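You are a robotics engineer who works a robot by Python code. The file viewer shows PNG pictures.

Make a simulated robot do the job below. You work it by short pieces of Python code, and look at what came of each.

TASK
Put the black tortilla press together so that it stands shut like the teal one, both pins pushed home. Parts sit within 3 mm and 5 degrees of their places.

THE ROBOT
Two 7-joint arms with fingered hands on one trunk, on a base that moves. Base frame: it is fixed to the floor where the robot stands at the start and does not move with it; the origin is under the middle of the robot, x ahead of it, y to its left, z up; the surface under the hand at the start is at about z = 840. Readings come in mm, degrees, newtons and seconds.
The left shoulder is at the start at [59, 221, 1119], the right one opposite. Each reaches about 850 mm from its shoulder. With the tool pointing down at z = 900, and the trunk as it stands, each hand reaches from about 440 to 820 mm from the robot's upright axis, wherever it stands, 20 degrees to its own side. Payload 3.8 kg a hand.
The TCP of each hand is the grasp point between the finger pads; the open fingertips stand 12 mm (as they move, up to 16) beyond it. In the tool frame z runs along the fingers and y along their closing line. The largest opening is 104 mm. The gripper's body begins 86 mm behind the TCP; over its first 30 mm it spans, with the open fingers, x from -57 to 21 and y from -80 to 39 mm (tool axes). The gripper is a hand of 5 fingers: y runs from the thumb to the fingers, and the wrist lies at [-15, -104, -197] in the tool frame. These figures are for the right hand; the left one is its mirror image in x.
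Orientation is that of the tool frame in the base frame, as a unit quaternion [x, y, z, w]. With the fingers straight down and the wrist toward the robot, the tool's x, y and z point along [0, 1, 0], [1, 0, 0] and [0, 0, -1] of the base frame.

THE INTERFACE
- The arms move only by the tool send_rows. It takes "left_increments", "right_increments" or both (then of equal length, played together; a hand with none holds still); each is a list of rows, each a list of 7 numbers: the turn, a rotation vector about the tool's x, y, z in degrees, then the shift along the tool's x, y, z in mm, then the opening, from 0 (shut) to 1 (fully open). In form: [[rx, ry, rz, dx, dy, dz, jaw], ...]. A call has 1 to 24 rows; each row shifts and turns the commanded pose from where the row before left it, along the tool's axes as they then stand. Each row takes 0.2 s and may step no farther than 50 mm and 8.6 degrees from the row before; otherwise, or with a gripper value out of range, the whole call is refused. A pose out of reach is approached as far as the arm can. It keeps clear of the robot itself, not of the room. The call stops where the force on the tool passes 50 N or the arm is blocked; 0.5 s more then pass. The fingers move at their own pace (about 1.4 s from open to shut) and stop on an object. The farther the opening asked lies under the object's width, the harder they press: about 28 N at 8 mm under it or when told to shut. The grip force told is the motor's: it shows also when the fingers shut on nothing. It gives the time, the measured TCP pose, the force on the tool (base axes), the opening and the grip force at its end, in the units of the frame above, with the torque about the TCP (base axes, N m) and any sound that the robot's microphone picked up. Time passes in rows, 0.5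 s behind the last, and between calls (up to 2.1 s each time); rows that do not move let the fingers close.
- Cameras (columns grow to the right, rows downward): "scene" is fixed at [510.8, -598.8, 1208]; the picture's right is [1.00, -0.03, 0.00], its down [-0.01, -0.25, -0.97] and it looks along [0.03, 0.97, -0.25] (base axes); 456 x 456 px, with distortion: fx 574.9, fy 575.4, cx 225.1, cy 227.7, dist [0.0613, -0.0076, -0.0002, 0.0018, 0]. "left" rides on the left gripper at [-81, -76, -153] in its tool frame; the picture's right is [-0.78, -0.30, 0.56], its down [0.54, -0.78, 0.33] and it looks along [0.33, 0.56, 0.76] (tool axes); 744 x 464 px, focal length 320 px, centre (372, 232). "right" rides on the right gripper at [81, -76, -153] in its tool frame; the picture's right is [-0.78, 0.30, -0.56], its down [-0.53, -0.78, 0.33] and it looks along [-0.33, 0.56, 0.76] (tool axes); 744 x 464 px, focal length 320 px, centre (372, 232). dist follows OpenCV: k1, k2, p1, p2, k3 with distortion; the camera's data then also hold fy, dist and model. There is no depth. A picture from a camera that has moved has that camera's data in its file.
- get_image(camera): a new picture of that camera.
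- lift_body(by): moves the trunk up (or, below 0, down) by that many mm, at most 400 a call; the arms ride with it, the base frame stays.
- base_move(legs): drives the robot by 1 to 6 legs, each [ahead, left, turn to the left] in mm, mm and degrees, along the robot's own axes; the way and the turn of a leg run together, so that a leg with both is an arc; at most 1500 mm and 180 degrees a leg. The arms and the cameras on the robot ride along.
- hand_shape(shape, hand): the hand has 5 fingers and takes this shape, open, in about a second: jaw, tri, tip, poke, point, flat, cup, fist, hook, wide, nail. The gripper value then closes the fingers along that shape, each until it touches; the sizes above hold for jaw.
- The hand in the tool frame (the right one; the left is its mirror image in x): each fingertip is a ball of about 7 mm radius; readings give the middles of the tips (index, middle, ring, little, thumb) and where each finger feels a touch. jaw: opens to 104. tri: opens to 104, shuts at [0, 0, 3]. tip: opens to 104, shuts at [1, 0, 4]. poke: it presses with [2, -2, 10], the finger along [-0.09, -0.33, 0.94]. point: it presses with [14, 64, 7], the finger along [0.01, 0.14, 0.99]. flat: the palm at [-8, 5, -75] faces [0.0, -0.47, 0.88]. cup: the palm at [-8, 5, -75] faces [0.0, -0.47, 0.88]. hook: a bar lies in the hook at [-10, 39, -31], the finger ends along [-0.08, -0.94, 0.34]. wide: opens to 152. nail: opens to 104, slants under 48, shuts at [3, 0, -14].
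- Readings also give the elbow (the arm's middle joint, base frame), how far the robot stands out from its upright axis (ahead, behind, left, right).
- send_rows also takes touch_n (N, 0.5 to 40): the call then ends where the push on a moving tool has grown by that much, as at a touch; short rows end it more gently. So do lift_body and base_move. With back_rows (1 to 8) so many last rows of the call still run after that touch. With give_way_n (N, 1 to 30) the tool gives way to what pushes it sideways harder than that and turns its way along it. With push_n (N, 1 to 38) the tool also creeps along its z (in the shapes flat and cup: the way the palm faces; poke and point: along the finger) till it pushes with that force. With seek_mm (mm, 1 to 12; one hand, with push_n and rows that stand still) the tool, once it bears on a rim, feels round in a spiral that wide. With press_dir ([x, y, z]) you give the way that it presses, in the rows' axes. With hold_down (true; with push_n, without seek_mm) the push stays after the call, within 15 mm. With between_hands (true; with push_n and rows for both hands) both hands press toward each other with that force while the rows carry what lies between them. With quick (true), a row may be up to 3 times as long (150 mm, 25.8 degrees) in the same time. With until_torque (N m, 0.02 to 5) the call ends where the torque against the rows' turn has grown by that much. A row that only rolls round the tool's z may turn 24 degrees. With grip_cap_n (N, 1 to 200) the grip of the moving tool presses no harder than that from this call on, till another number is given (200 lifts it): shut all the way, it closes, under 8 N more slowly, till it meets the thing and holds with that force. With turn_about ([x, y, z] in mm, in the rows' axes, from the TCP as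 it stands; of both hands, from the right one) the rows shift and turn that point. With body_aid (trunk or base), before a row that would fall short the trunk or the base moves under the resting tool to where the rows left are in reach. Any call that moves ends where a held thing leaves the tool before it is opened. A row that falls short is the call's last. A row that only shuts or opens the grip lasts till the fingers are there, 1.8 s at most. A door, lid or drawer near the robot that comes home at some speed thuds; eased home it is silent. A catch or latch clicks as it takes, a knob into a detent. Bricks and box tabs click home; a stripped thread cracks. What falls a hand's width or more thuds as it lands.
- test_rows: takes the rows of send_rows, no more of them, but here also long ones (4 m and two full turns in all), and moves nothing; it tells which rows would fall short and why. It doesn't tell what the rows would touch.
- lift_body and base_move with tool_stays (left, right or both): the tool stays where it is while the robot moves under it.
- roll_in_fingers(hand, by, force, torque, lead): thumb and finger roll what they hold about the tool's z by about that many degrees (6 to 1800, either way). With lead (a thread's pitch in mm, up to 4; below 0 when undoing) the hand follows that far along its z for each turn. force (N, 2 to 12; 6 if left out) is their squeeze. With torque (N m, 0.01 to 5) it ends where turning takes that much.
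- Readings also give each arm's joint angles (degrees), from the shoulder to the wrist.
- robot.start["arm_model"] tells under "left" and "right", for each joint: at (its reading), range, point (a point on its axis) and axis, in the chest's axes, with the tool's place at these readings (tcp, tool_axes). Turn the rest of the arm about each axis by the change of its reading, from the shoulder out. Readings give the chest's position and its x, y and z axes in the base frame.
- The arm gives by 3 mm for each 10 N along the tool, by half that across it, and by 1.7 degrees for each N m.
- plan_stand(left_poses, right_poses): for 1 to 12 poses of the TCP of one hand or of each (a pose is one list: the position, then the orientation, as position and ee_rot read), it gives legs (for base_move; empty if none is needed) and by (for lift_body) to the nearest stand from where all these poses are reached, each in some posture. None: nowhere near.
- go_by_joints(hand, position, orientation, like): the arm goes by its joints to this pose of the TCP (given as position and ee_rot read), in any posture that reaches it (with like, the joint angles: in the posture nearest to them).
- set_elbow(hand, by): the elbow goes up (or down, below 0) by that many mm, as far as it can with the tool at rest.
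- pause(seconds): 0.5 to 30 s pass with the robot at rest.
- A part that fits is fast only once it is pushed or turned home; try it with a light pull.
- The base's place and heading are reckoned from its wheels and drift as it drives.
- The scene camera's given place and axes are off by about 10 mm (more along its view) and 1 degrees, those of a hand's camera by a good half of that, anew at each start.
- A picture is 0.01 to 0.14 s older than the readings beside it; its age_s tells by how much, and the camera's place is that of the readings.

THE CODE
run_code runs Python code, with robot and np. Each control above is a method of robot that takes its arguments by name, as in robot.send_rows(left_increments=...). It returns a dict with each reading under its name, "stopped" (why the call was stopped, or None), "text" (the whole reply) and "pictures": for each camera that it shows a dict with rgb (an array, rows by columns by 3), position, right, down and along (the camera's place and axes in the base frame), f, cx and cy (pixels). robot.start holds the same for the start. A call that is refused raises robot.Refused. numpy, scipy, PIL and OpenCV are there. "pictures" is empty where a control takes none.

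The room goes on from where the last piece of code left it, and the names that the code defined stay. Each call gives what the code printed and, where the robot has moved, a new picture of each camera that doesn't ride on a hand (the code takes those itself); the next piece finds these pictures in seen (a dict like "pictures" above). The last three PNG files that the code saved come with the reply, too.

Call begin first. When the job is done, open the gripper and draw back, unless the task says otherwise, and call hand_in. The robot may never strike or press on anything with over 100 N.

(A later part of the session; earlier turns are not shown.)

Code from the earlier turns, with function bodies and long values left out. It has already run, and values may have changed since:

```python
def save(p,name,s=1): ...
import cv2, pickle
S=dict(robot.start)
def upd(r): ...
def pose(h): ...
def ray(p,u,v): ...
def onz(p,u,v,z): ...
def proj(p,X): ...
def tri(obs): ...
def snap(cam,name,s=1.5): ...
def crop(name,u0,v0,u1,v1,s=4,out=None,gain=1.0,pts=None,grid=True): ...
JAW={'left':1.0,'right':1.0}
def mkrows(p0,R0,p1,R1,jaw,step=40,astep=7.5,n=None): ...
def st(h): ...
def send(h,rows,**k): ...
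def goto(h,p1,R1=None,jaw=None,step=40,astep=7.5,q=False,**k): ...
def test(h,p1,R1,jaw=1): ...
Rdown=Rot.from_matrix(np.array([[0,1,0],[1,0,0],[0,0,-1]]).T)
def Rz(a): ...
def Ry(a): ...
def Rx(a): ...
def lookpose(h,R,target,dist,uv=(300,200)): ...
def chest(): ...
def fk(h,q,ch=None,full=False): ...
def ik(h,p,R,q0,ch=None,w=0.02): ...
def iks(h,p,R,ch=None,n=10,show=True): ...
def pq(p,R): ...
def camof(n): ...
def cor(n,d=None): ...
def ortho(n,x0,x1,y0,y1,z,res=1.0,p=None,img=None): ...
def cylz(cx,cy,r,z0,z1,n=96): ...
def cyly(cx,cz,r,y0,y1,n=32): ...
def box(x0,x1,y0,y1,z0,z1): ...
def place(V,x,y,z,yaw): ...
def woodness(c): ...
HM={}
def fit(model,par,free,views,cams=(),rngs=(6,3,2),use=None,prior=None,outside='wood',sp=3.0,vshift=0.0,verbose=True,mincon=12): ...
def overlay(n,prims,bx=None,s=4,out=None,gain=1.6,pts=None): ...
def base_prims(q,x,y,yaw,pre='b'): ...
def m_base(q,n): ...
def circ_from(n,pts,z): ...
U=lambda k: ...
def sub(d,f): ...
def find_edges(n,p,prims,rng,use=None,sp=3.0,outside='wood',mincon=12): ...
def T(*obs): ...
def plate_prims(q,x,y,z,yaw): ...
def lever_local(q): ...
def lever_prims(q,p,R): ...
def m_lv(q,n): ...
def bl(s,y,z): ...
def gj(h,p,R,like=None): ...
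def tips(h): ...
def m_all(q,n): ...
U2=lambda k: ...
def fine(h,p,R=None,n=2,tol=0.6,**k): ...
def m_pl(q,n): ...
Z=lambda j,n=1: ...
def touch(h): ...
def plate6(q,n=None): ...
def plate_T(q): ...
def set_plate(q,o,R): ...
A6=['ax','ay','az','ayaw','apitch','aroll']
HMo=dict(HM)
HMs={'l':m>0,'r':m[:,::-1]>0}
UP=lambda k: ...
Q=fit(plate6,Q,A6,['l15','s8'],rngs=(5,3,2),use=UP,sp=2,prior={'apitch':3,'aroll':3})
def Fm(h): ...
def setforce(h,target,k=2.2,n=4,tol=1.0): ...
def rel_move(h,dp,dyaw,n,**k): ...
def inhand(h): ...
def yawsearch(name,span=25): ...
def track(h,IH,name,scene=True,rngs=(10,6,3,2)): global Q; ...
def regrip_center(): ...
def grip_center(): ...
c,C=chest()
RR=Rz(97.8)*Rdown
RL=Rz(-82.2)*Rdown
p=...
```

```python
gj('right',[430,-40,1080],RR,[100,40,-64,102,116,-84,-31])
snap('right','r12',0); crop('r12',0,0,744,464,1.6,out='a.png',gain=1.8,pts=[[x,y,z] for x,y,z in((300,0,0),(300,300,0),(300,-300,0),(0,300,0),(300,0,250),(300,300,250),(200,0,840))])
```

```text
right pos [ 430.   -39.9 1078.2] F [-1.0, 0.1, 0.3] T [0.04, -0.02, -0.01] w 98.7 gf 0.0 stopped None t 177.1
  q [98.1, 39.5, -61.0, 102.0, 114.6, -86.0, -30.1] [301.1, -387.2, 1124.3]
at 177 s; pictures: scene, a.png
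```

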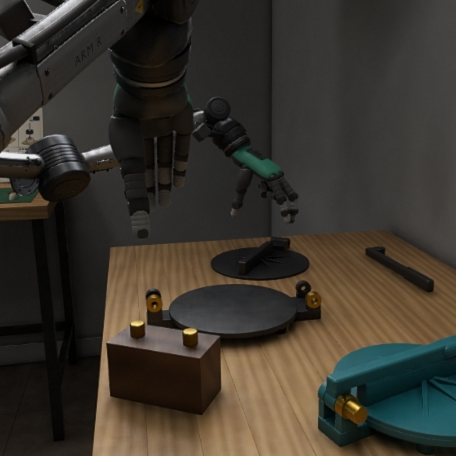

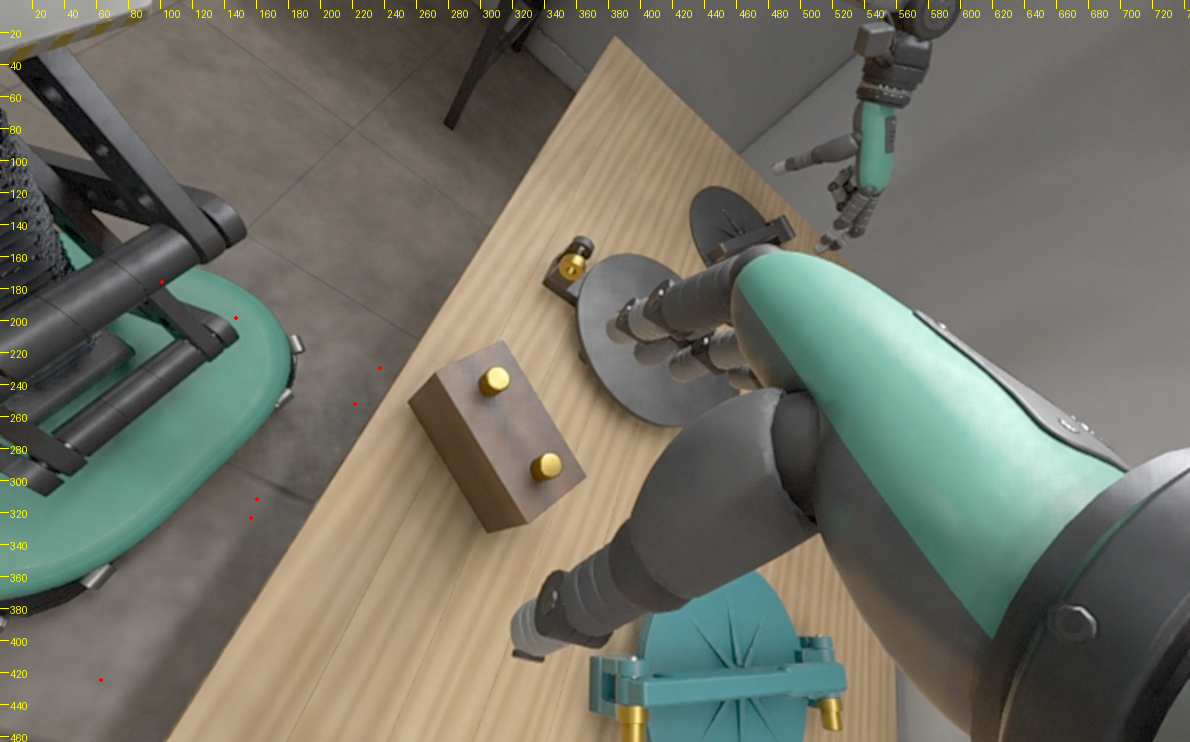

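```python
goto('left',[580,530,1010],Rz(-27)*Rdown,q=True)
goto('right',[430,-90,1080],RR,q=True)
r=upd(robot.base_move(legs=[[0,280,0]],tool_stays='left')); print(r['stopped'],S['robot x, y, heading'],S['stands out']); st('left'); st('right')
snap('left','l22'); snap('right','r13')
```

```text
None [-3.7, 278.6, 0.0] [655.0, 316.0, 513.0, 495.0]
left pos [ 577.3  529.5 1012.1] F [-0.4, 0.0, -0.3] T [0.01, 0.0, -0.02] w 100.7 gf 0.1 stopped None t 185.2
right pos [ 429.   189.6 1080.3] F [0.1, -0.4, -0.2] T [-0.01, 0.0, 0.0] w 98.7 gf 0.1 stopped None t 185.2
at 185 s; pictures: scene, l22.png, r13.png
```

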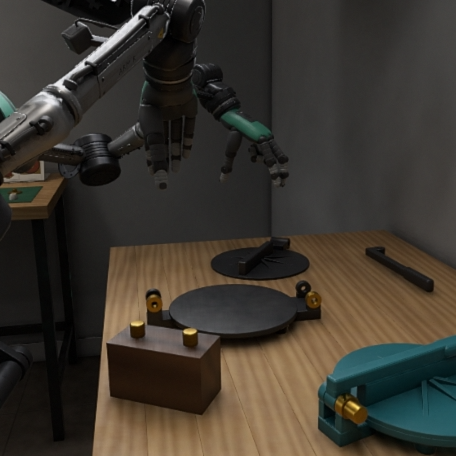

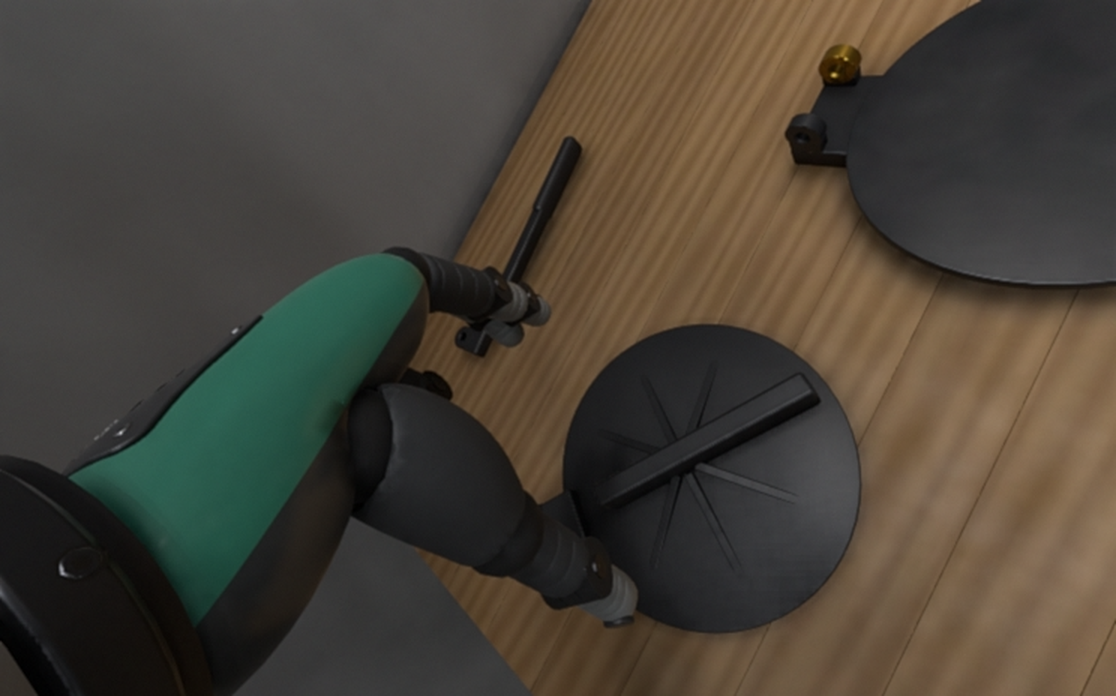

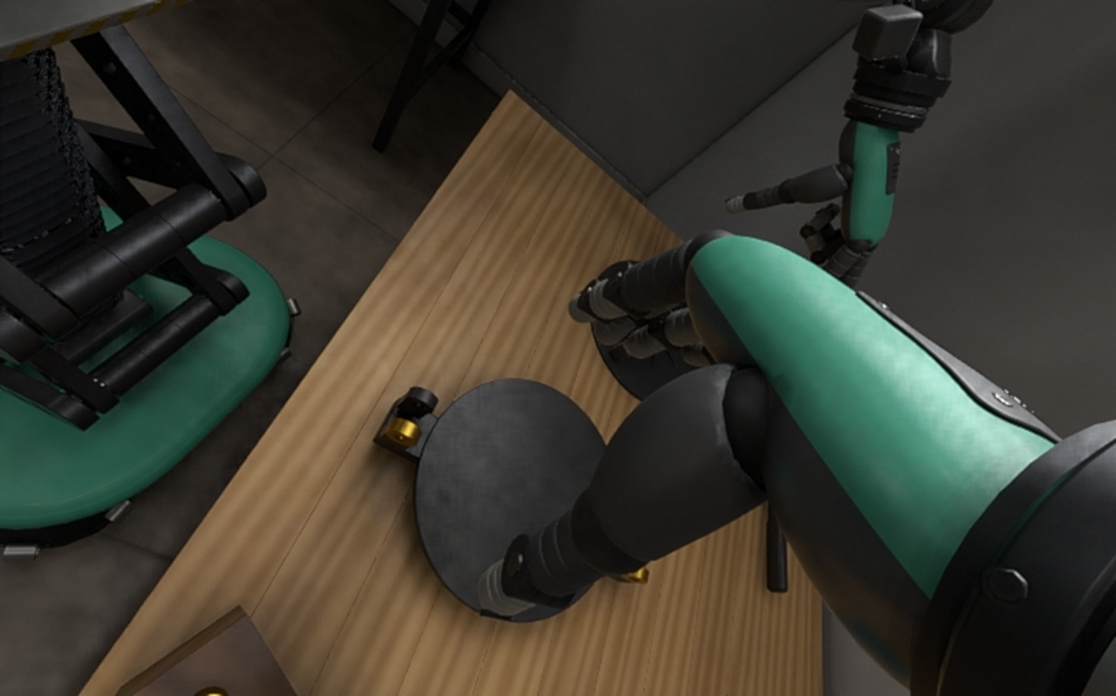

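```python
ODO=np.zeros(3)  # scene-camera frame -> present reported frame, about the point PIV
PIV=np.array([550,400,0.])
def odo_apply(X,o): return Rz(o[2]).apply(np.asarray(X,float)-PIV)+PIV+[o[0],o[1],0]
_cor=cor
def cor(n,d=None):
    p=_cor(n,d)
    if n[0]=='s':
        for o in ODOS:
            p['position']=odo_apply(p['position'],o)
            for k in('right','down','along'): p[k]=Rz(o[2]).apply(p[k])
    return p
ODOS=[]
def commit_odo(o):
    ODOS.append(np.array(o))
    for kx,ky,ka in(('bx','by','byaw'),('ax','ay','ayaw'),('vx','vy','vyaw'),('tx','ty',None)):
        Q[kx],Q[ky],_=odo_apply([Q[kx],Q[ky],0],o)
        if ka: Q[ka]+=o[2]
    for k in PINS: PINS[k]=odo_apply(PINS[k],o)
PINS={'A':np.array([407.9,50.6,924.5]),'B':np.array([471.3,23.8,924.5])}
def m_odo(q,n):
    d=base_prims(q,q['bx'],q['by'],q['byaw']); d.update(plate6(q))
    return {k:odo_apply(V,[q['ox'],q['oy'],q['oa']]) for k,V in d.items()}
HM.update(HMo); SHAD=0.7
Q.update(ox=0,oy=0,oa=0)
Q=fit(m_odo,Q,['ox','oy','oa'],['l22','r13'],rngs=(8,4,2),use=U2,sp=2)
overlay('l22',m_odo(Q,0),out='a.png',s=2.5); overlay('r13',m_odo(Q,0),out='b.png',s=3)
```

```text
{'l22': (339, 0.18), 'r13': (95, 0.98)}
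{'ox': -1.97, 'oy': 2.69, 'oa': 0.03}
at 185 s; pictures: a.png, b.png
```

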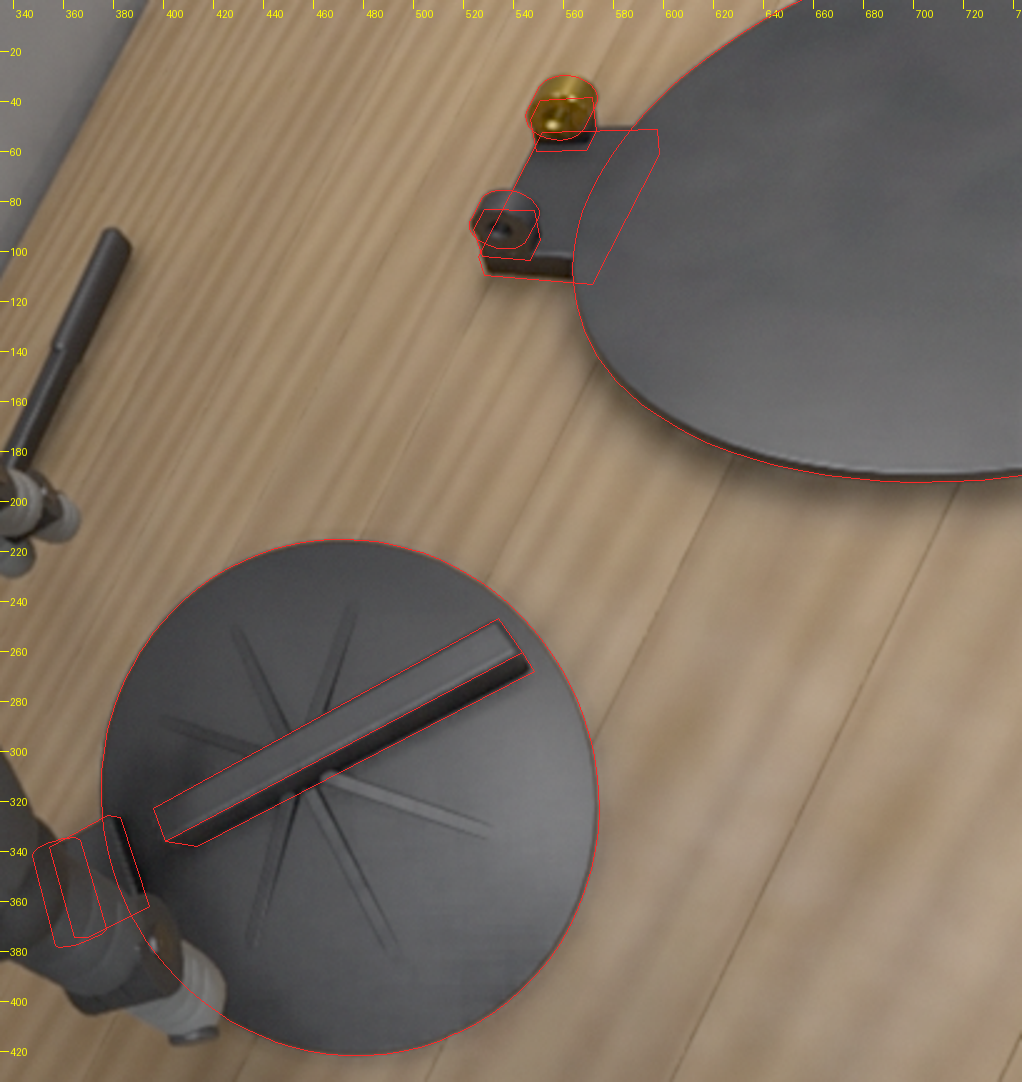

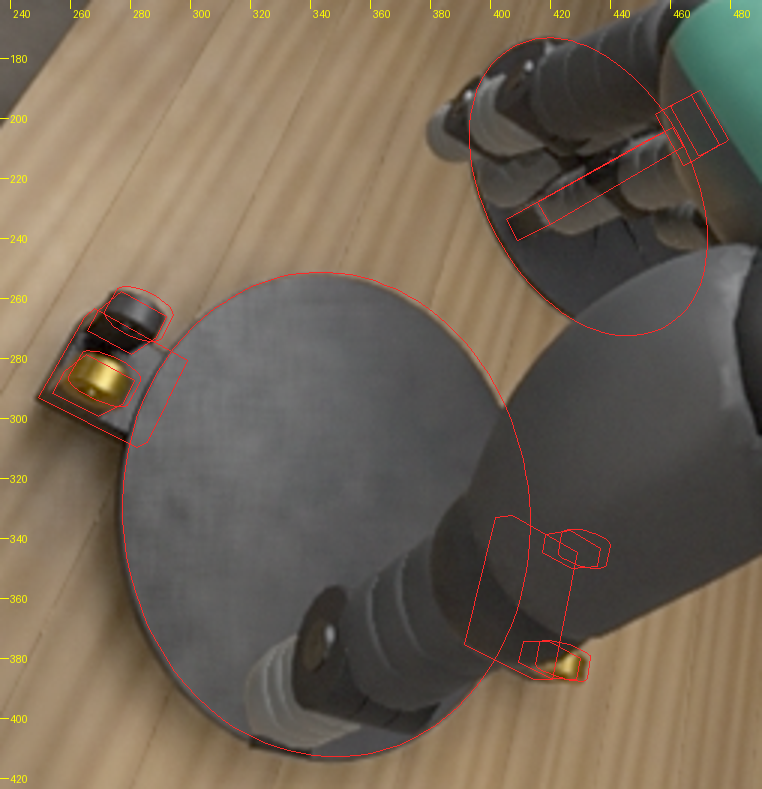

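```python
commit_odo([-1.9,2.5,0.03]); HM.update(HMs); SHAD=0
def grip_center():
    o,Rp=plate_T(Q); Rg=Rz(Q['ayaw']-90)*Rdown; pg=o+Rp.apply([8,0,0]); pg[2]=865.5
    goto('left',pg+[0,0,25],Rg,jaw=0.4,step=20,astep=5,q=True); fine('left',pg+[0,0,25],Rg,n=1)
    assert S['left_width']>30
    goto('left',pg,Rg,step=4,astep=2,touch_n=3)
    assert pose('left')[0][2]<868
    send('left',Z(.3)+Z(.2)+Z(.14)); send('left',Z(.08)+Z(0.03,3)); st('left'); touch('left')
    assert S['left_width']>10
grip_center()
send('left',[[0,0,0,0,0,-1,0.03]]*4); print(Fm('left'))
IH=track('left',inhand('left'),'l19')
rel_move('left',[-33,-20,0],-30,14)
IH=track('left',IH,'l20'); touch('left'); overlay('l20',plate6(Q),out='a.png',s=2.5); print(S['left_joint angles'])
```

```text
left pos [597.3 534.3 890.5] F [-0.1, 0.1, 0.8] T [0.0, 0.01, -0.01] w 42.6 gf 0.1 stopped None t 187.5
   err [-0.5  1.5  0. ] ang 0.14
left pos [599.9 533.  865.2] F [0.1, -0.1, -0.5] T [-0.01, -0.01, 0.01] w 42.6 gf 0.1 stopped None t 189.3
   err [ 2.1  0.2 -0.3] ang 0.1
left pos [598.1 533.7 865.3] F [-2.2, 1.8, 0.4] T [0.0, -0.04, 0.0] w 12.6 gf 28.2 stopped None t 192.2
left tips [[-6.9, 11.8, 3.0], [7.5, 10.4, 1.7], [24.8, -5.3, -65.0], [37.4, -5.7, -70.8], [-0.4, -12.6, 2.2]] touch [[-7.0, 6.5, 3.2], [6.6, 7.0, 1.6], None, None, [-1.0, -8.6, 1.7]]
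[ 0.2  3.5 -3.6]
{'l19': (340, 0.08), 'sl19': (101, 0.27)}
{'ax': 594.0, 'ay': 525.25, 'az': 840.92, 'ayaw': 63.25, 'apitch': -0.69, 'aroll': -0.21}
in hand [-8.8  0.5 24.9] [90.2 -0.6 -0.3]
left pos [566.8 514.4 866.9] F [2.5, 0.4, -4.8] T [-0.05, 0.0, 0.28] w 11.5 gf 28.2 stopped None t 197.7
   mean [1.98, 1.75, -4.25]
{'l20': (341, 0.11), 'sl20': (86, 0.35)}
{'ax': 560.53, 'ay': 505.49, 'az': 839.72, 'ayaw': 54.65, 'apitch': -0.53, 'aroll': -0.06}
in hand [-10.1   3.9  27.2] [111.3  -0.6   0. ]
left tips [[-7.1, 15.1, 4.5], [8.9, 9.1, 2.1], [25.0, -3.2, -65.3], [37.4, -5.7, -70.8], [-4.3, -11.3, 2.1]] touch [[-9.0, 10.8, 4.1], [7.9, 4.8, 2.4], None, None, [-3.2, -7.8, 1.8]]
[53.6, 48.7, -33.2, 91.0, 80.6, -75.3, -33.3]
at 198 s; pictures: scene, a.png
```

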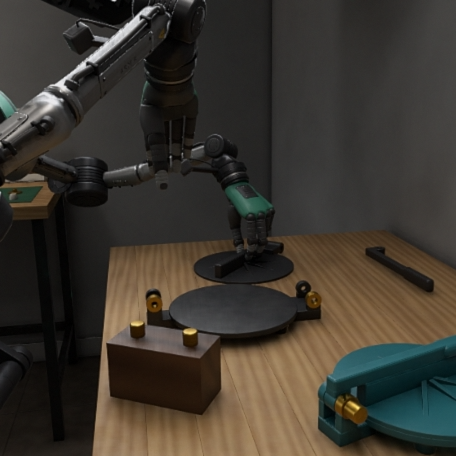

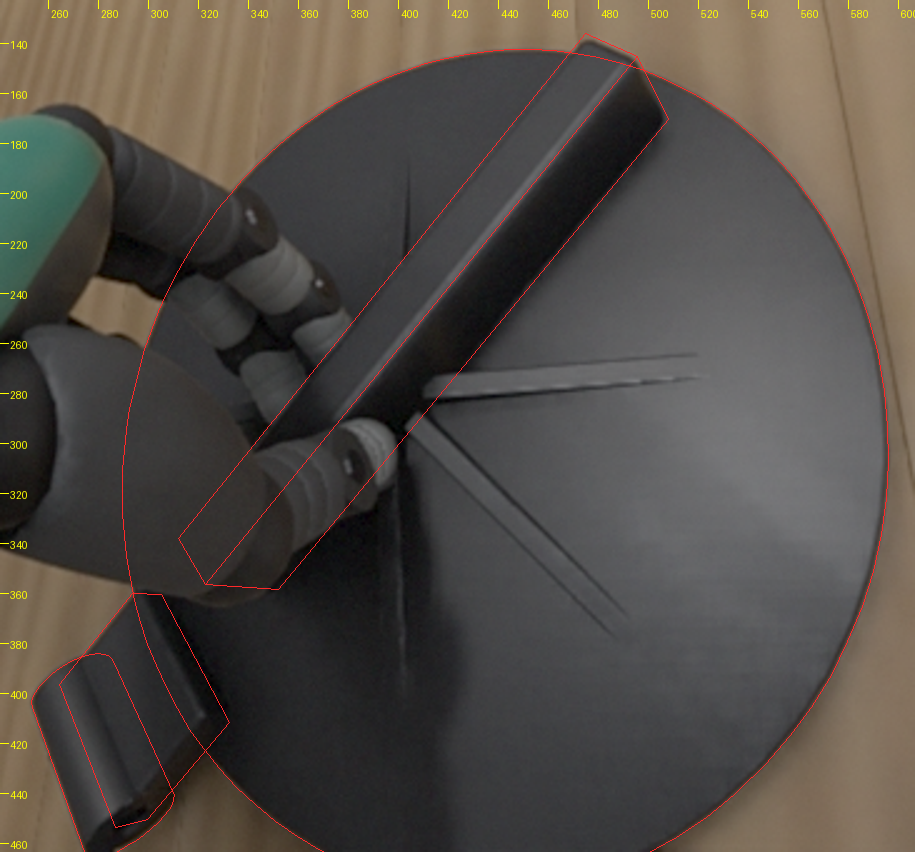

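```python
send('left',[[0,0,0,0,0,-1,0.03]]*4); print(Fm('left'),S['left_torque'],S['left_position'])
rel_move('left',[-28,-16,0],-27,14)
IH=track('left',IH,'l23'); touch('left'); overlay('l23',plate6(Q),out='a.png',s=2.5); print(S['left_joint angles'])
```

```text
[ -0.3  -0.1 -13.2] [-0.06, -0.07, 0.23] [566.0, 513.7, 868.9]
left pos [538.4 498.  869.3] F [0.4, 0.4, -8.7] T [0.03, -0.05, 0.17] w 10.4 gf 26.5 stopped None t 203.1
   mean [1.56, 0.61, -9.53]
{'l23': (364, 0.11), 'sl23': (85, 0.4)}
{'ax': 530.36, 'ay': 495.89, 'az': 839.71, 'ayaw': 16.25, 'apitch': -0.58, 'aroll': -0.16}
in hand [-8.2  1.1 29.6] [99.9 -0.7  0. ]
left tips [[-7.8, 13.4, 3.4], [7.9, 11.0, 3.0], [25.0, -3.2, -65.3], [37.4, -5.7, -70.8], [-0.1, -14.3, 2.0]] touch [[-10.5, 8.3, 3.9], [6.7, 6.2, 2.9], None, None, [0.9, -9.6, 3.8]]
[57.4, 44.7, -34.5, 85.3, 90.5, -88.3, -58.1]
at 203 s; pictures: scene, a.png
```

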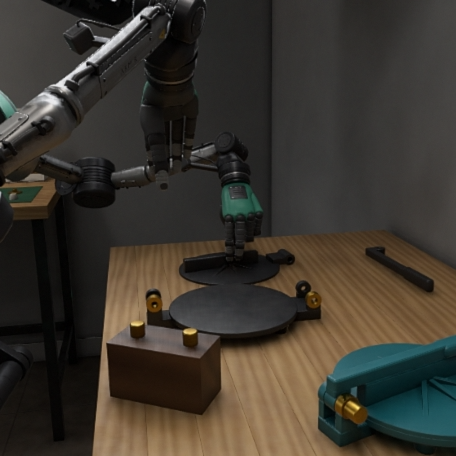

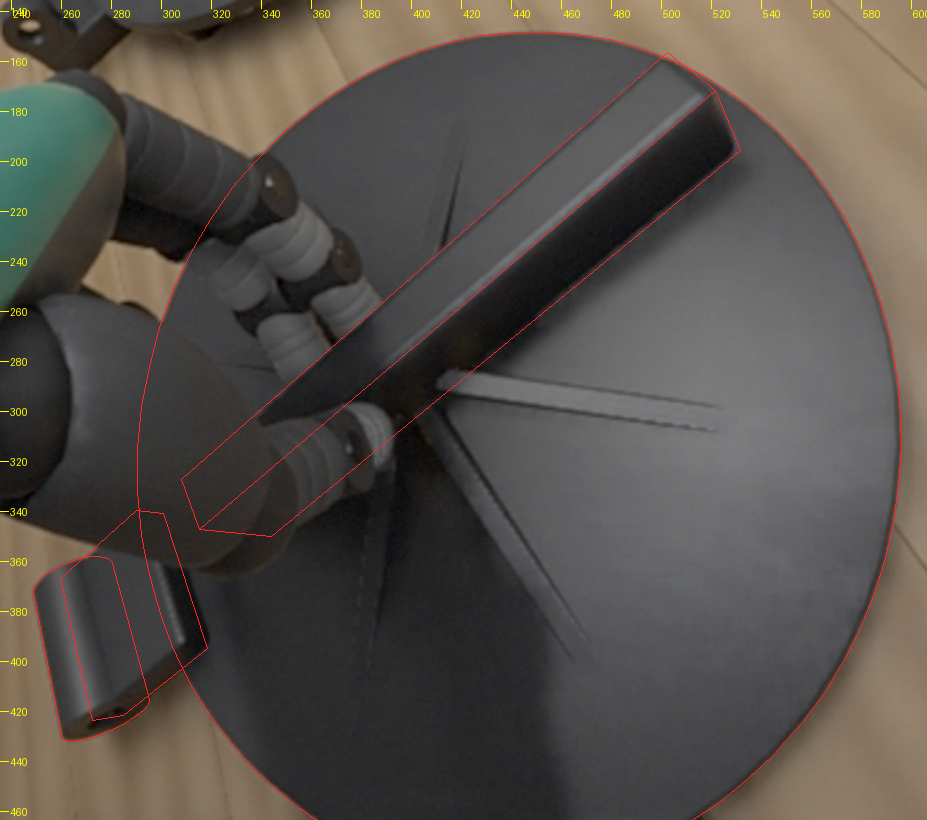

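```python
rel_move('left',[-12,-20,0],-9,8)
p,R=pose('left'); rows=mkrows(p,R,p+[0,0,-7],Rz(6)*R,0.03,n=4); send('left',rows); st('left')
send('left',Z(.2)+Z(.4,3)); st('left'); assert S['left_width']>30
p,R=pose('left'); goto('left',p+[0,0,50],step=15,q=True)
snap('left','l24',0); snap('scene','s9',0)
Q.update(ax=518,ay=476,az=840,ayaw=8,apitch=0,aroll=0)
Q=fit(plate6,Q,['ax','ay'],['l24','s9'],rngs=(10,6,3),use=lambda k:k=='pdisc',sp=3,verbose=False); Q['ayaw']+=yawsearch('l24')
Q=fit(plate6,Q,['ax','ay','ayaw'],['l24','s9'],rngs=(3,2),use=UP,sp=2); overlay('l24',plate6(Q),out='a.png',s=2.5)
upd(robot.hand_shape(shape='tri',hand='right')); JAW['right']=1.0
```

```text
left pos [525.5 478.8 869.5] F [2.2, 2.0, -8.5] T [0.0, -0.01, 0.09] w 10.3 gf 26.1 stopped None t 205.4
   mean [1.33, 1.9, -9.65]
left pos [525.5 479.2 869.6] F [0.8, 4.1, 1.8] T [0.07, -0.04, 0.01] w 10.3 gf 25.8 stopped None t 206.6
left pos [527.3 477.8 869.4] F [0.3, -0.1, 0.1] T [-0.01, 0.02, 0.05] w 41.5 gf 0.0 stopped None t 209.1
{'l24': (328, 0.18), 's9': (84, 0.22)}
{'ax': 518.45, 'ay': 478.55, 'ayaw': 9.26}
at 211 s; pictures: scene, a.png
```

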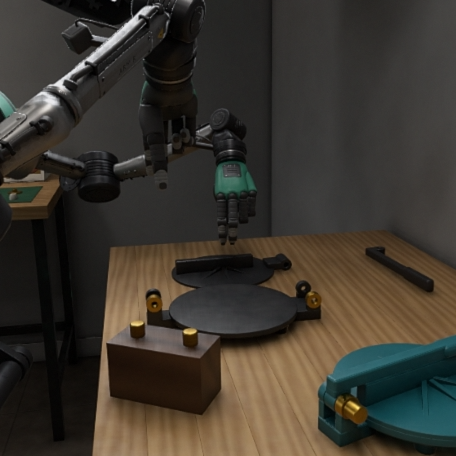

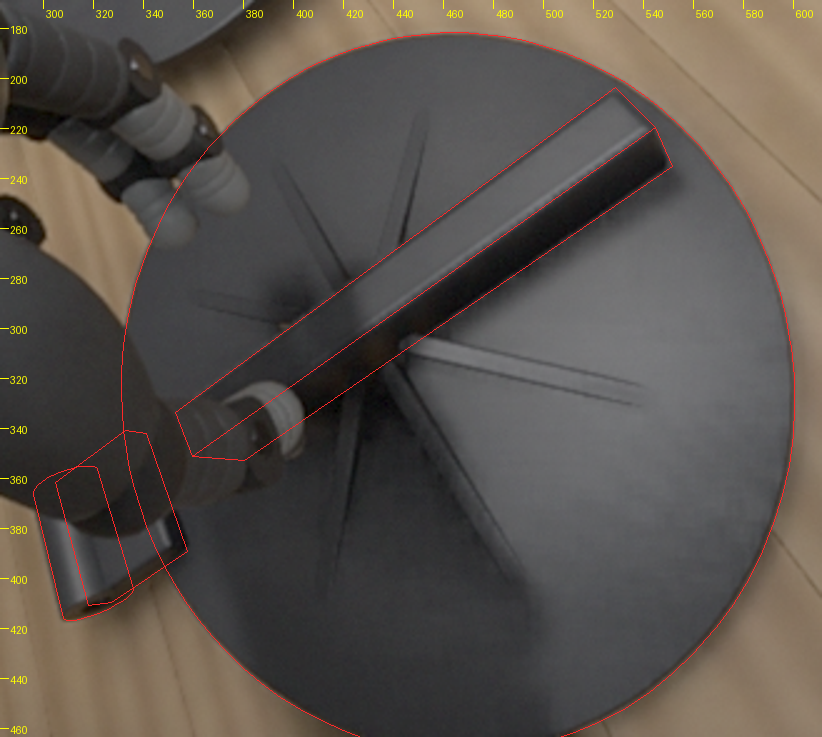

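```python
o,Rp=plate_T(Q); RL=Rz(Q['ayaw']-90)*Rdown; RR=Rz(Q['ayaw']+90)*Rdown
pL=o+Rp.apply([43,0,20]); pR=o+Rp.apply([-53,0,20])
goto('left',pL+[0,0,30],RL,jaw=0.32,step=20,q=True); fine('left',pL+[0,0,28],RL,n=1)
goto('left',pL,RL,step=4,touch_n=3)
goto('right',[500,150,1000],RR,jaw=0.32); snap('right','r14',0)
goto('right',[440,330,980],RR); snap('right','r15',0)
goto('right',pR+[-25,0,45],RR,step=20,touch_n=5); snap('right','r16'); snap('left','l25'); print(S['right_joint angles'],S['left_joint angles'])
```

```text
left pos [559.5 485.9 888.8] F [-0.7, -0.1, 0.4] T [0.01, 0.05, -0.01] w 30.8 gf 0.1 stopped None t 215.1
   err [-1.4  0.4  0.8] ang 0.22
left pos [562.6 485.5 863.1] F [0.5, 0.9, 1.0] T [0.01, -0.01, 0.0] w 30.8 gf 0.2 stopped None t 217.2
   err [1.7 0.  3.1] ang 0.3
right pos [ 498.  148. 1002.] F [-0.2, -0.3, 0.2] T [-0.01, 0.0, 0.0] w 33.5 gf 0.1 stopped None t 219.0
   err [-2. -2.  2.] ang 0.4
right pos [441.4 328.5 978.4] F [0.0, -0.3, -0.2] T [0.01, -0.01, 0.01] w 33.5 gf 0.1 stopped None t 220.6
   err [ 1.4 -1.5 -1.6] ang 0.3
right pos [439.9 471.5 906.2] F [-0.2, -0.1, -0.9] T [0.01, 0.04, -0.01] w 33.5 gf 0.1 stopped None t 227.5
   err [-1.2  1.5  1.2] ang 0.4
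[87.2, 3.5, -76.7, 78.6, 92.0, -66.4, -29.3] [60.3, 40.6, -37.1, 80.0, 87.3, -86.2, -56.8]
at 228 s; pictures: scene, r16.png, l25.png
```

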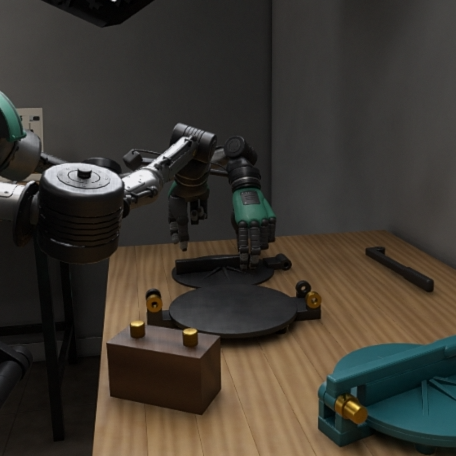

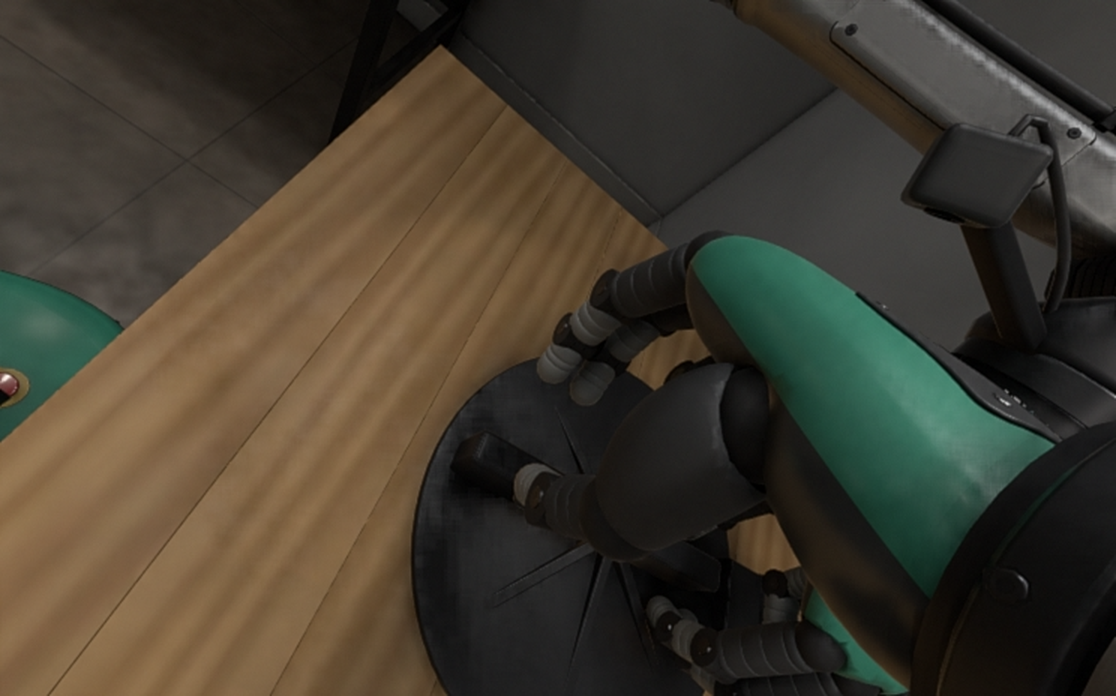

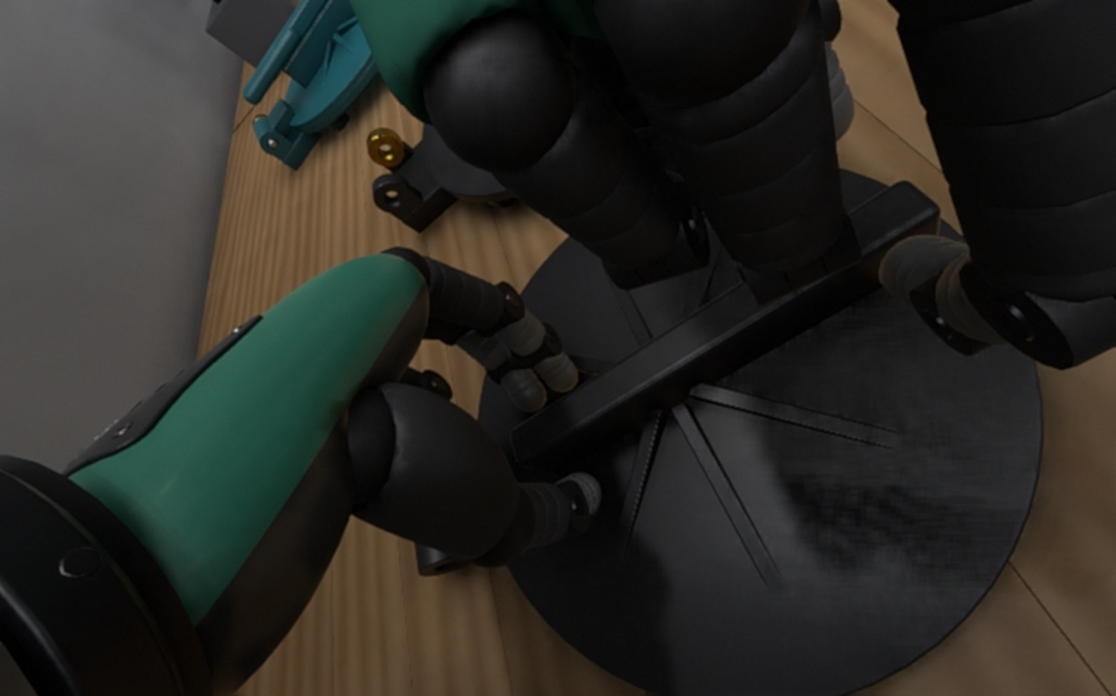

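```python
pL=o+Rp.apply([42,0,20]); pR=o+Rp.apply([-54,0,20])
fine('left',pL,RL,n=2,touch_n=3)
goto('right',pR+[-22,-3,22],RR,step=8,touch_n=4)
goto('right',pR+[0,0,20],RR,step=6,touch_n=4)
goto('right',pR,RR,step=4,touch_n=3); fine('right',pR,RR,n=1,touch_n=3); st('left')
snap('right','r17'); snap('left','l26'); touch('left'); touch('right')
```

```text
left pos [560.5 485.1 860.8] F [0.7, 0.5, 1.0] T [-0.05, -0.01, 0.04] w 31.7 gf 0.0 stopped None t 229.0
   err [ 0.6 -0.2  0.8] ang 0.22
right pos [443.4 467.5 882. ] F [0.1, 0.1, 0.0] T [-0.03, -0.01, 0.01] w 33.5 gf 0.1 stopped None t 230.4
   err [0.2 0.6 0. ] ang 0.3
right pos [465.8 471.5 879.7] F [-0.3, 0.1, -0.8] T [0.0, 0.0, 0.04] w 33.5 gf 0.0 stopped None t 231.8
   err [ 0.6  1.6 -0.3] ang 0.4
right pos [464.  469.6 859.9] F [-0.8, 0.9, 0.1] T [0.03, 0.04, -0.01] w 33.5 gf 0.1 stopped None t 233.3
   err [-1.2 -0.3 -0.1] ang 0.1
right pos [464.9 468.3 860. ] F [0.4, -0.3, 0.5] T [0.01, 0.01, 0.01] w 33.5 gf 0.1 stopped None t 233.8
   err [-0.3 -1.6  0. ] ang 0.14
left pos [560.3 485.3 860.8] F [0.5, 0.4, 1.3] T [-0.02, 0.01, -0.02] w 32.2 gf 0.2 stopped None t 233.8
left tips [[-9.5, 23.9, 2.9], [8.5, 24.4, 3.5], [25.1, -7.4, -55.6], [35.4, -8.3, -62.3], [0.1, -24.9, 3.3]] touch [[-13.1, 26.7, 9.9], None, None, None, None]
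right tips [[8.7, 24.0, 3.6], [-9.7, 24.3, 3.7], [-24.9, -6.2, -54.7], [-35.9, -8.1, -62.4], [0.6, -24.3, 3.0]] touch None
at 234 s; pictures: scene, r17.png, l26.png
```

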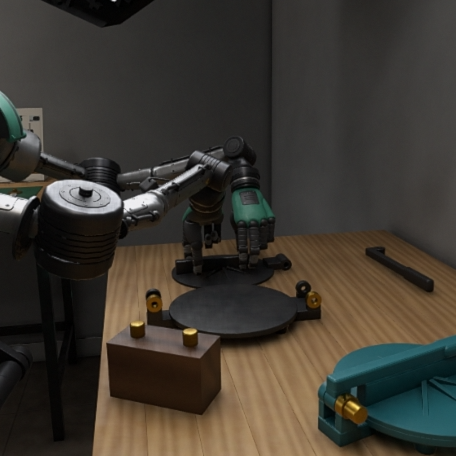

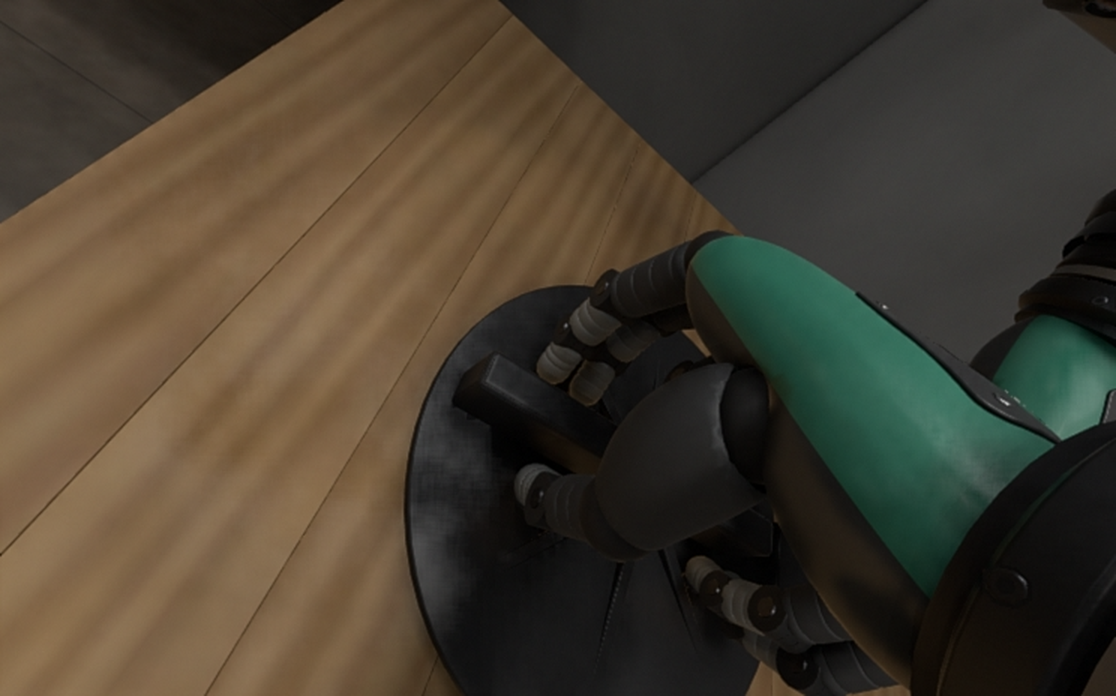

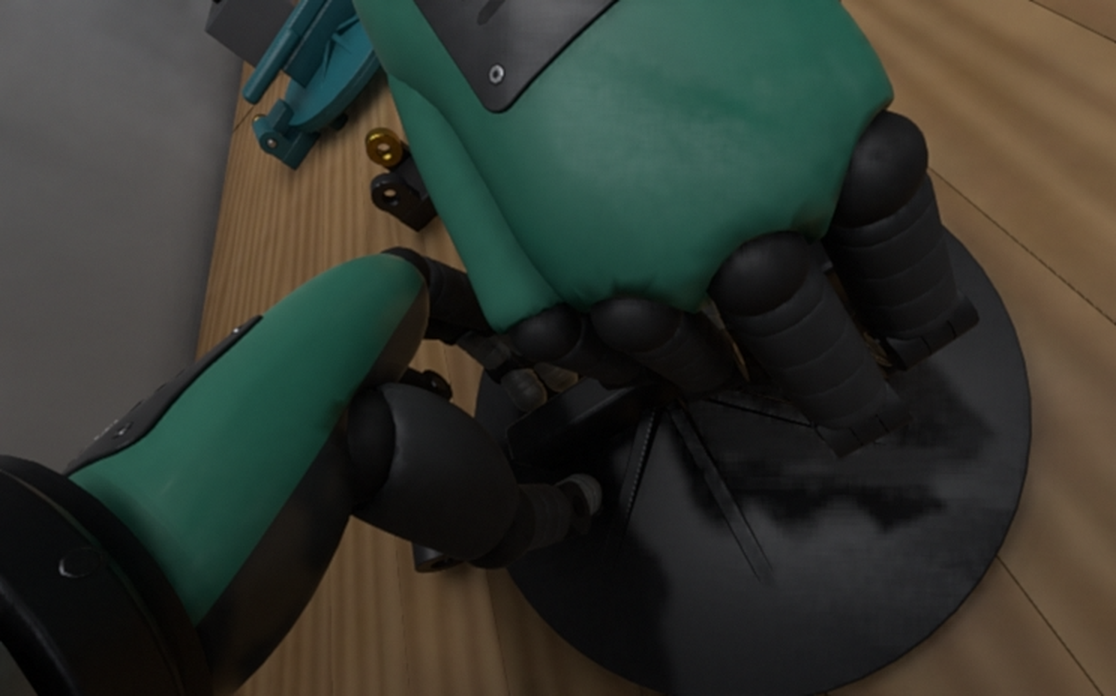

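```python
def send2(L,Rr,**k):
    r=upd(robot.send_rows(left_increments=L,right_increments=Rr,**k)); JAW['left']=L[-1][6]; JAW['right']=Rr[-1][6]; return r
def move2(dp,n,dR=None,piv=None,dL=(0,0,0),dRt=(0,0,0),rest=3,**k):
    rows={}
    for h,ex in(('left',dL),('right',dRt)):
        p,R=pose(h); p1=p+np.array(dp,float)+ex; R1=R
        if dR is not None: p1=p1+dR.apply(p-piv)-(p-piv); R1=dR*R
        rows[h]=mkrows(p,R,p1,R1,JAW[h],n=n)+Z(JAW[h],rest)
    r=send2(rows['left'],rows['right'],**k)
    for h in('left','right'): print(h,pose(h)[0],'Fm',S.get(h+'_mean force') if rest and not r['stopped'] else S[h+'_contact_force'],'T',S[h+'_torque'],'w',S[h+'_width'],S[h+'_gripper_force'])
    if r['stopped']: print(r['stopped'])
    return r
seq=Z(.25)+Z(.2)+Z(.14); send2(seq,seq); seq=Z(.08)+Z(.02,3); send2(seq,seq)
st('left');st('right');touch('left');touch('right')
assert S['left_width']>9 and S['right_width']>9
move2([0,0,12],8,dL=(0,0,3))
snap('left','l27',0);snap('right','r18',0);snap('scene','s10',0)
```

```text
left pos [560.4 485.4 860.9] F [0.3, 1.1, 2.1] T [-0.03, 0.03, 0.06] w 12.6 gf 28.4 stopped None t 237.3
right pos [465.6 469.4 860.6] F [3.4, -0.2, 0.6] T [0.04, -0.01, -0.08] w 10.0 gf 27.8 stopped None t 237.3
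left tips [[-9.1, 12.6, 3.2], [9.3, 13.2, 3.1], [24.5, -4.0, -64.9], [37.2, -6.3, -69.5], [-1.5, -12.4, 2.3]] touch [[-10.1, 8.1, 3.1], [8.8, 7.4, 3.6], None, None, [-0.7, -7.6, 1.9]]
right tips [[9.6, 11.9, 3.5], [-5.9, 12.3, 3.2], [-24.9, -5.2, -64.9], [-37.0, -4.6, -69.8], [0.7, -12.8, 2.0]] touch [[9.9, 6.5, 4.0], [-6.6, 8.3, 2.2], None, None, [1.1, -8.3, 1.7]]
left [560.1 484.5 875.7] Fm [0.86, 0.65, -12.17] T [-0.03, -0.07, -0.01] w 12.2 28.4
right [467.8 471.  870.1] Fm [-1.17, -0.68, -6.09] T [0.04, -0.04, -0.02] w 9.7 26.8
at 240 s; pictures: scene
```

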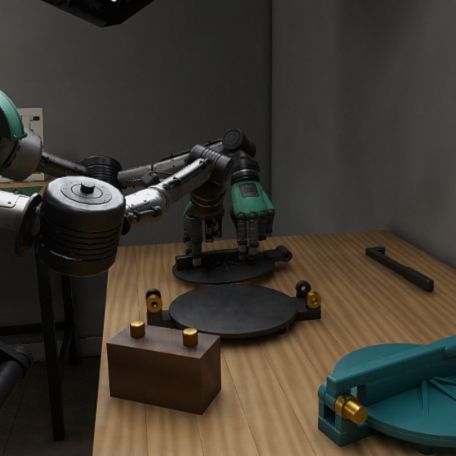

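```python
def polymask(pts,s=1.5):
    m=np.zeros((464,744),np.uint8); cv2.fillPoly(m,[np.int32(np.array(pts)/s)],1); return m>0
HM['l']=HMs['l']|polymask([(340,0),(860,0),(940,130),(950,230),(990,310),(900,470),(500,470),(440,260)])
HM['r']=HMs['r']|polymask([(640,540),(1116,300),(1116,696),(700,696)])
Q.update(ax=519.5,ay=478.8,az=851.5,ayaw=8,apitch=-3,aroll=0)
Q=fit(plate6,Q,A6,['l27','r18','s10'],rngs=(6,4,2),use=UP,sp=2,prior={'apitch':3,'aroll':3})
IL=inhand('left');IR=inhand('right');print(IL[0],IR[0])
move2([0,0,0],3,dRt=(0,0,4))
def track2(tag,scene=True,rngs=(5,3,2),free=A6,model=None):
    global Q,IL,IR
    pl,Rl=pose('left');pr_,Rr=pose('right')
    a=pl+Rl.apply(IL[0]); b=pr_+Rr.apply(IR[0]); set_plate(Q,(a+b)/2,Rl*IL[1])
    v=['l'+tag,'r'+tag]; snap('left',v[0],0); snap('right',v[1],0)
    if scene: snap('scene','s'+tag,0); v.append('s'+tag)
    Q=fit(model or plate6,Q,free,v,rngs=rngs,use=UP,sp=2,prior={'apitch':3,'aroll':3})
    IL=inhand('left');IR=inhand('right');print('in hands',IL[0],IR[0])
track2('30')
overlay('l30',plate6(Q),out='a.png',s=2.2);overlay('r30',plate6(Q),out='b.png',s=2.5);overlay('s30',plate6(Q),out='c.png',s=6)
```

```text
{'l27': (245, 0.23), 'r18': (164, 0.55), 's10': (71, 0.55)}
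{'ax': 518.21, 'ay': 479.15, 'az': 848.47, 'ayaw': 9.54, 'apitch': -5.04, 'aroll': 1.21}
[-42.3  -1.4  27.1] [-51.2   0.1  21.4]
left [560.3 484.4 875.8] Fm [2.3, 0.79, -11.78] T [0.0, -0.05, -0.05] w 12.2 27.6
right [467.6 468.6 874.4] Fm [-2.24, -0.34, -7.56] T [0.06, 0.0, -0.01] w 9.9 26.7
{'l30': (265, 0.21), 'r30': (149, 0.74), 's30': (78, 0.75)}
{'ax': 517.95, 'ay': 479.15, 'az': 851.84, 'ayaw': 9.15, 'apitch': -2.2, 'aroll': -0.14}
in hands [-42.7  -1.7  23.9] [-51.5   2.5  22.2]
at 242 s; pictures: scene, a.png, b.png, c.png
```

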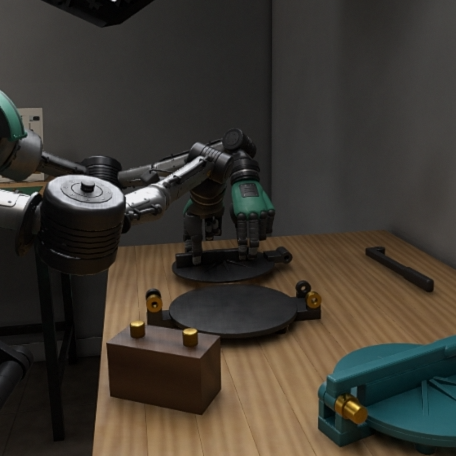

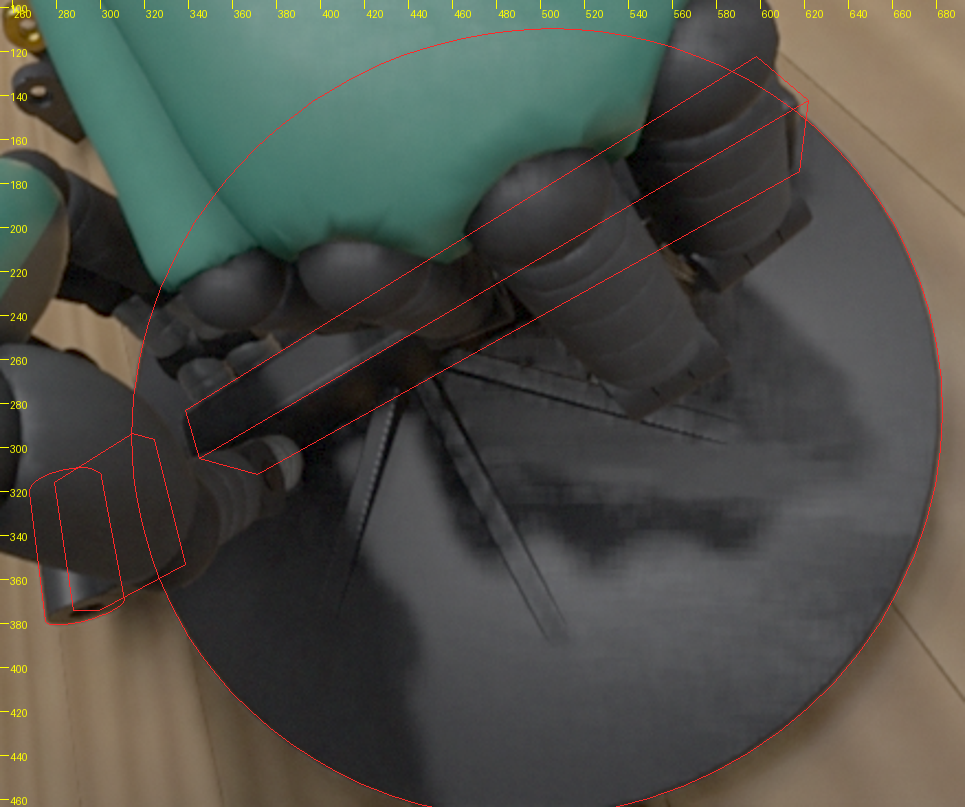

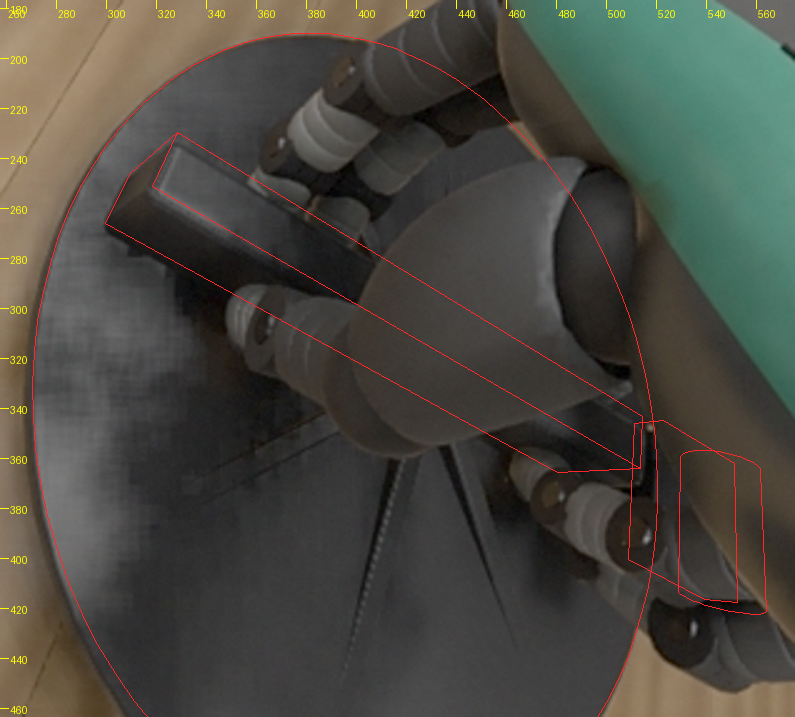

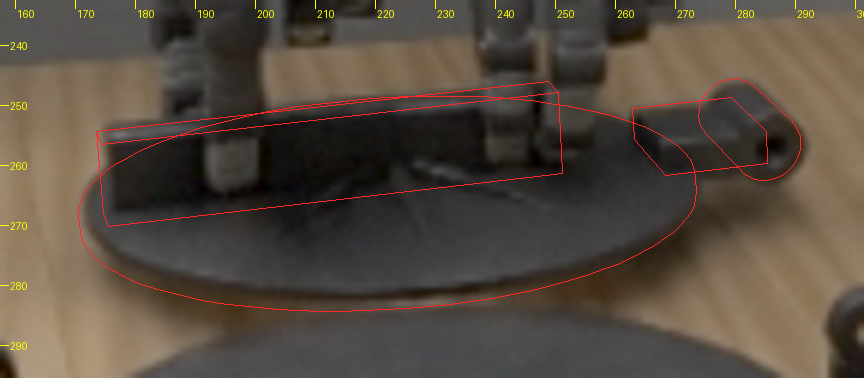

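```python
move2([0,0,44],11,rest=2)
o,Rp=plate_T(Q); d=np.array([Q['bx']-o[0]-0.5,Q['by']-o[1],0]); print(d)
move2(d/2,14,rest=2)
print(S['left_touch'],S['right_touch'])
assert S['left_width']>9 and S['right_width']>7
move2(d/2,14,dR=Rz(-1.3),piv=o+d/2)
snap('left','l31');snap('right','r31');snap('scene','s31',2.5)
```

```text
left [559.9 486.  921. ] Fm [3.42, 0.18, -11.39] T [-0.01, -0.02, 0.05] w 12.0 27.7
right [467.7 468.6 920.7] Fm [-3.66, 0.16, -7.07] T [0.03, 0.0, -0.02] w 10.0 27.8
[   9.7 -224.8    0. ]
left [563.7 371.8 918.8] Fm [4.0, 0.36, -11.42] T [0.01, -0.03, 0.05] w 11.8 28.3
right [472.  354.6 920.2] Fm [-4.62, -0.51, -7.01] T [0.0, -0.05, -0.13] w 8.8 25.5
[[-10.2, 8.8, 3.0], [8.6, 7.9, 3.5], None, None, [-1.5, -7.6, 1.6]] [[11.5, 6.7, 3.2], [-4.9, 6.6, 2.1], None, None, [2.1, -9.8, 3.2]]
left [568.6 258.6 921.5] Fm [4.44, 0.61, -11.98] T [0.01, -0.04, 0.01] w 11.9 28.4
right [474.9 245.6 919.9] Fm [-3.92, -1.24, -6.83] T [0.04, -0.01, -0.04] w 9.7 26.6
at 252 s; pictures: scene, l31.png, r31.png, s31.png
```

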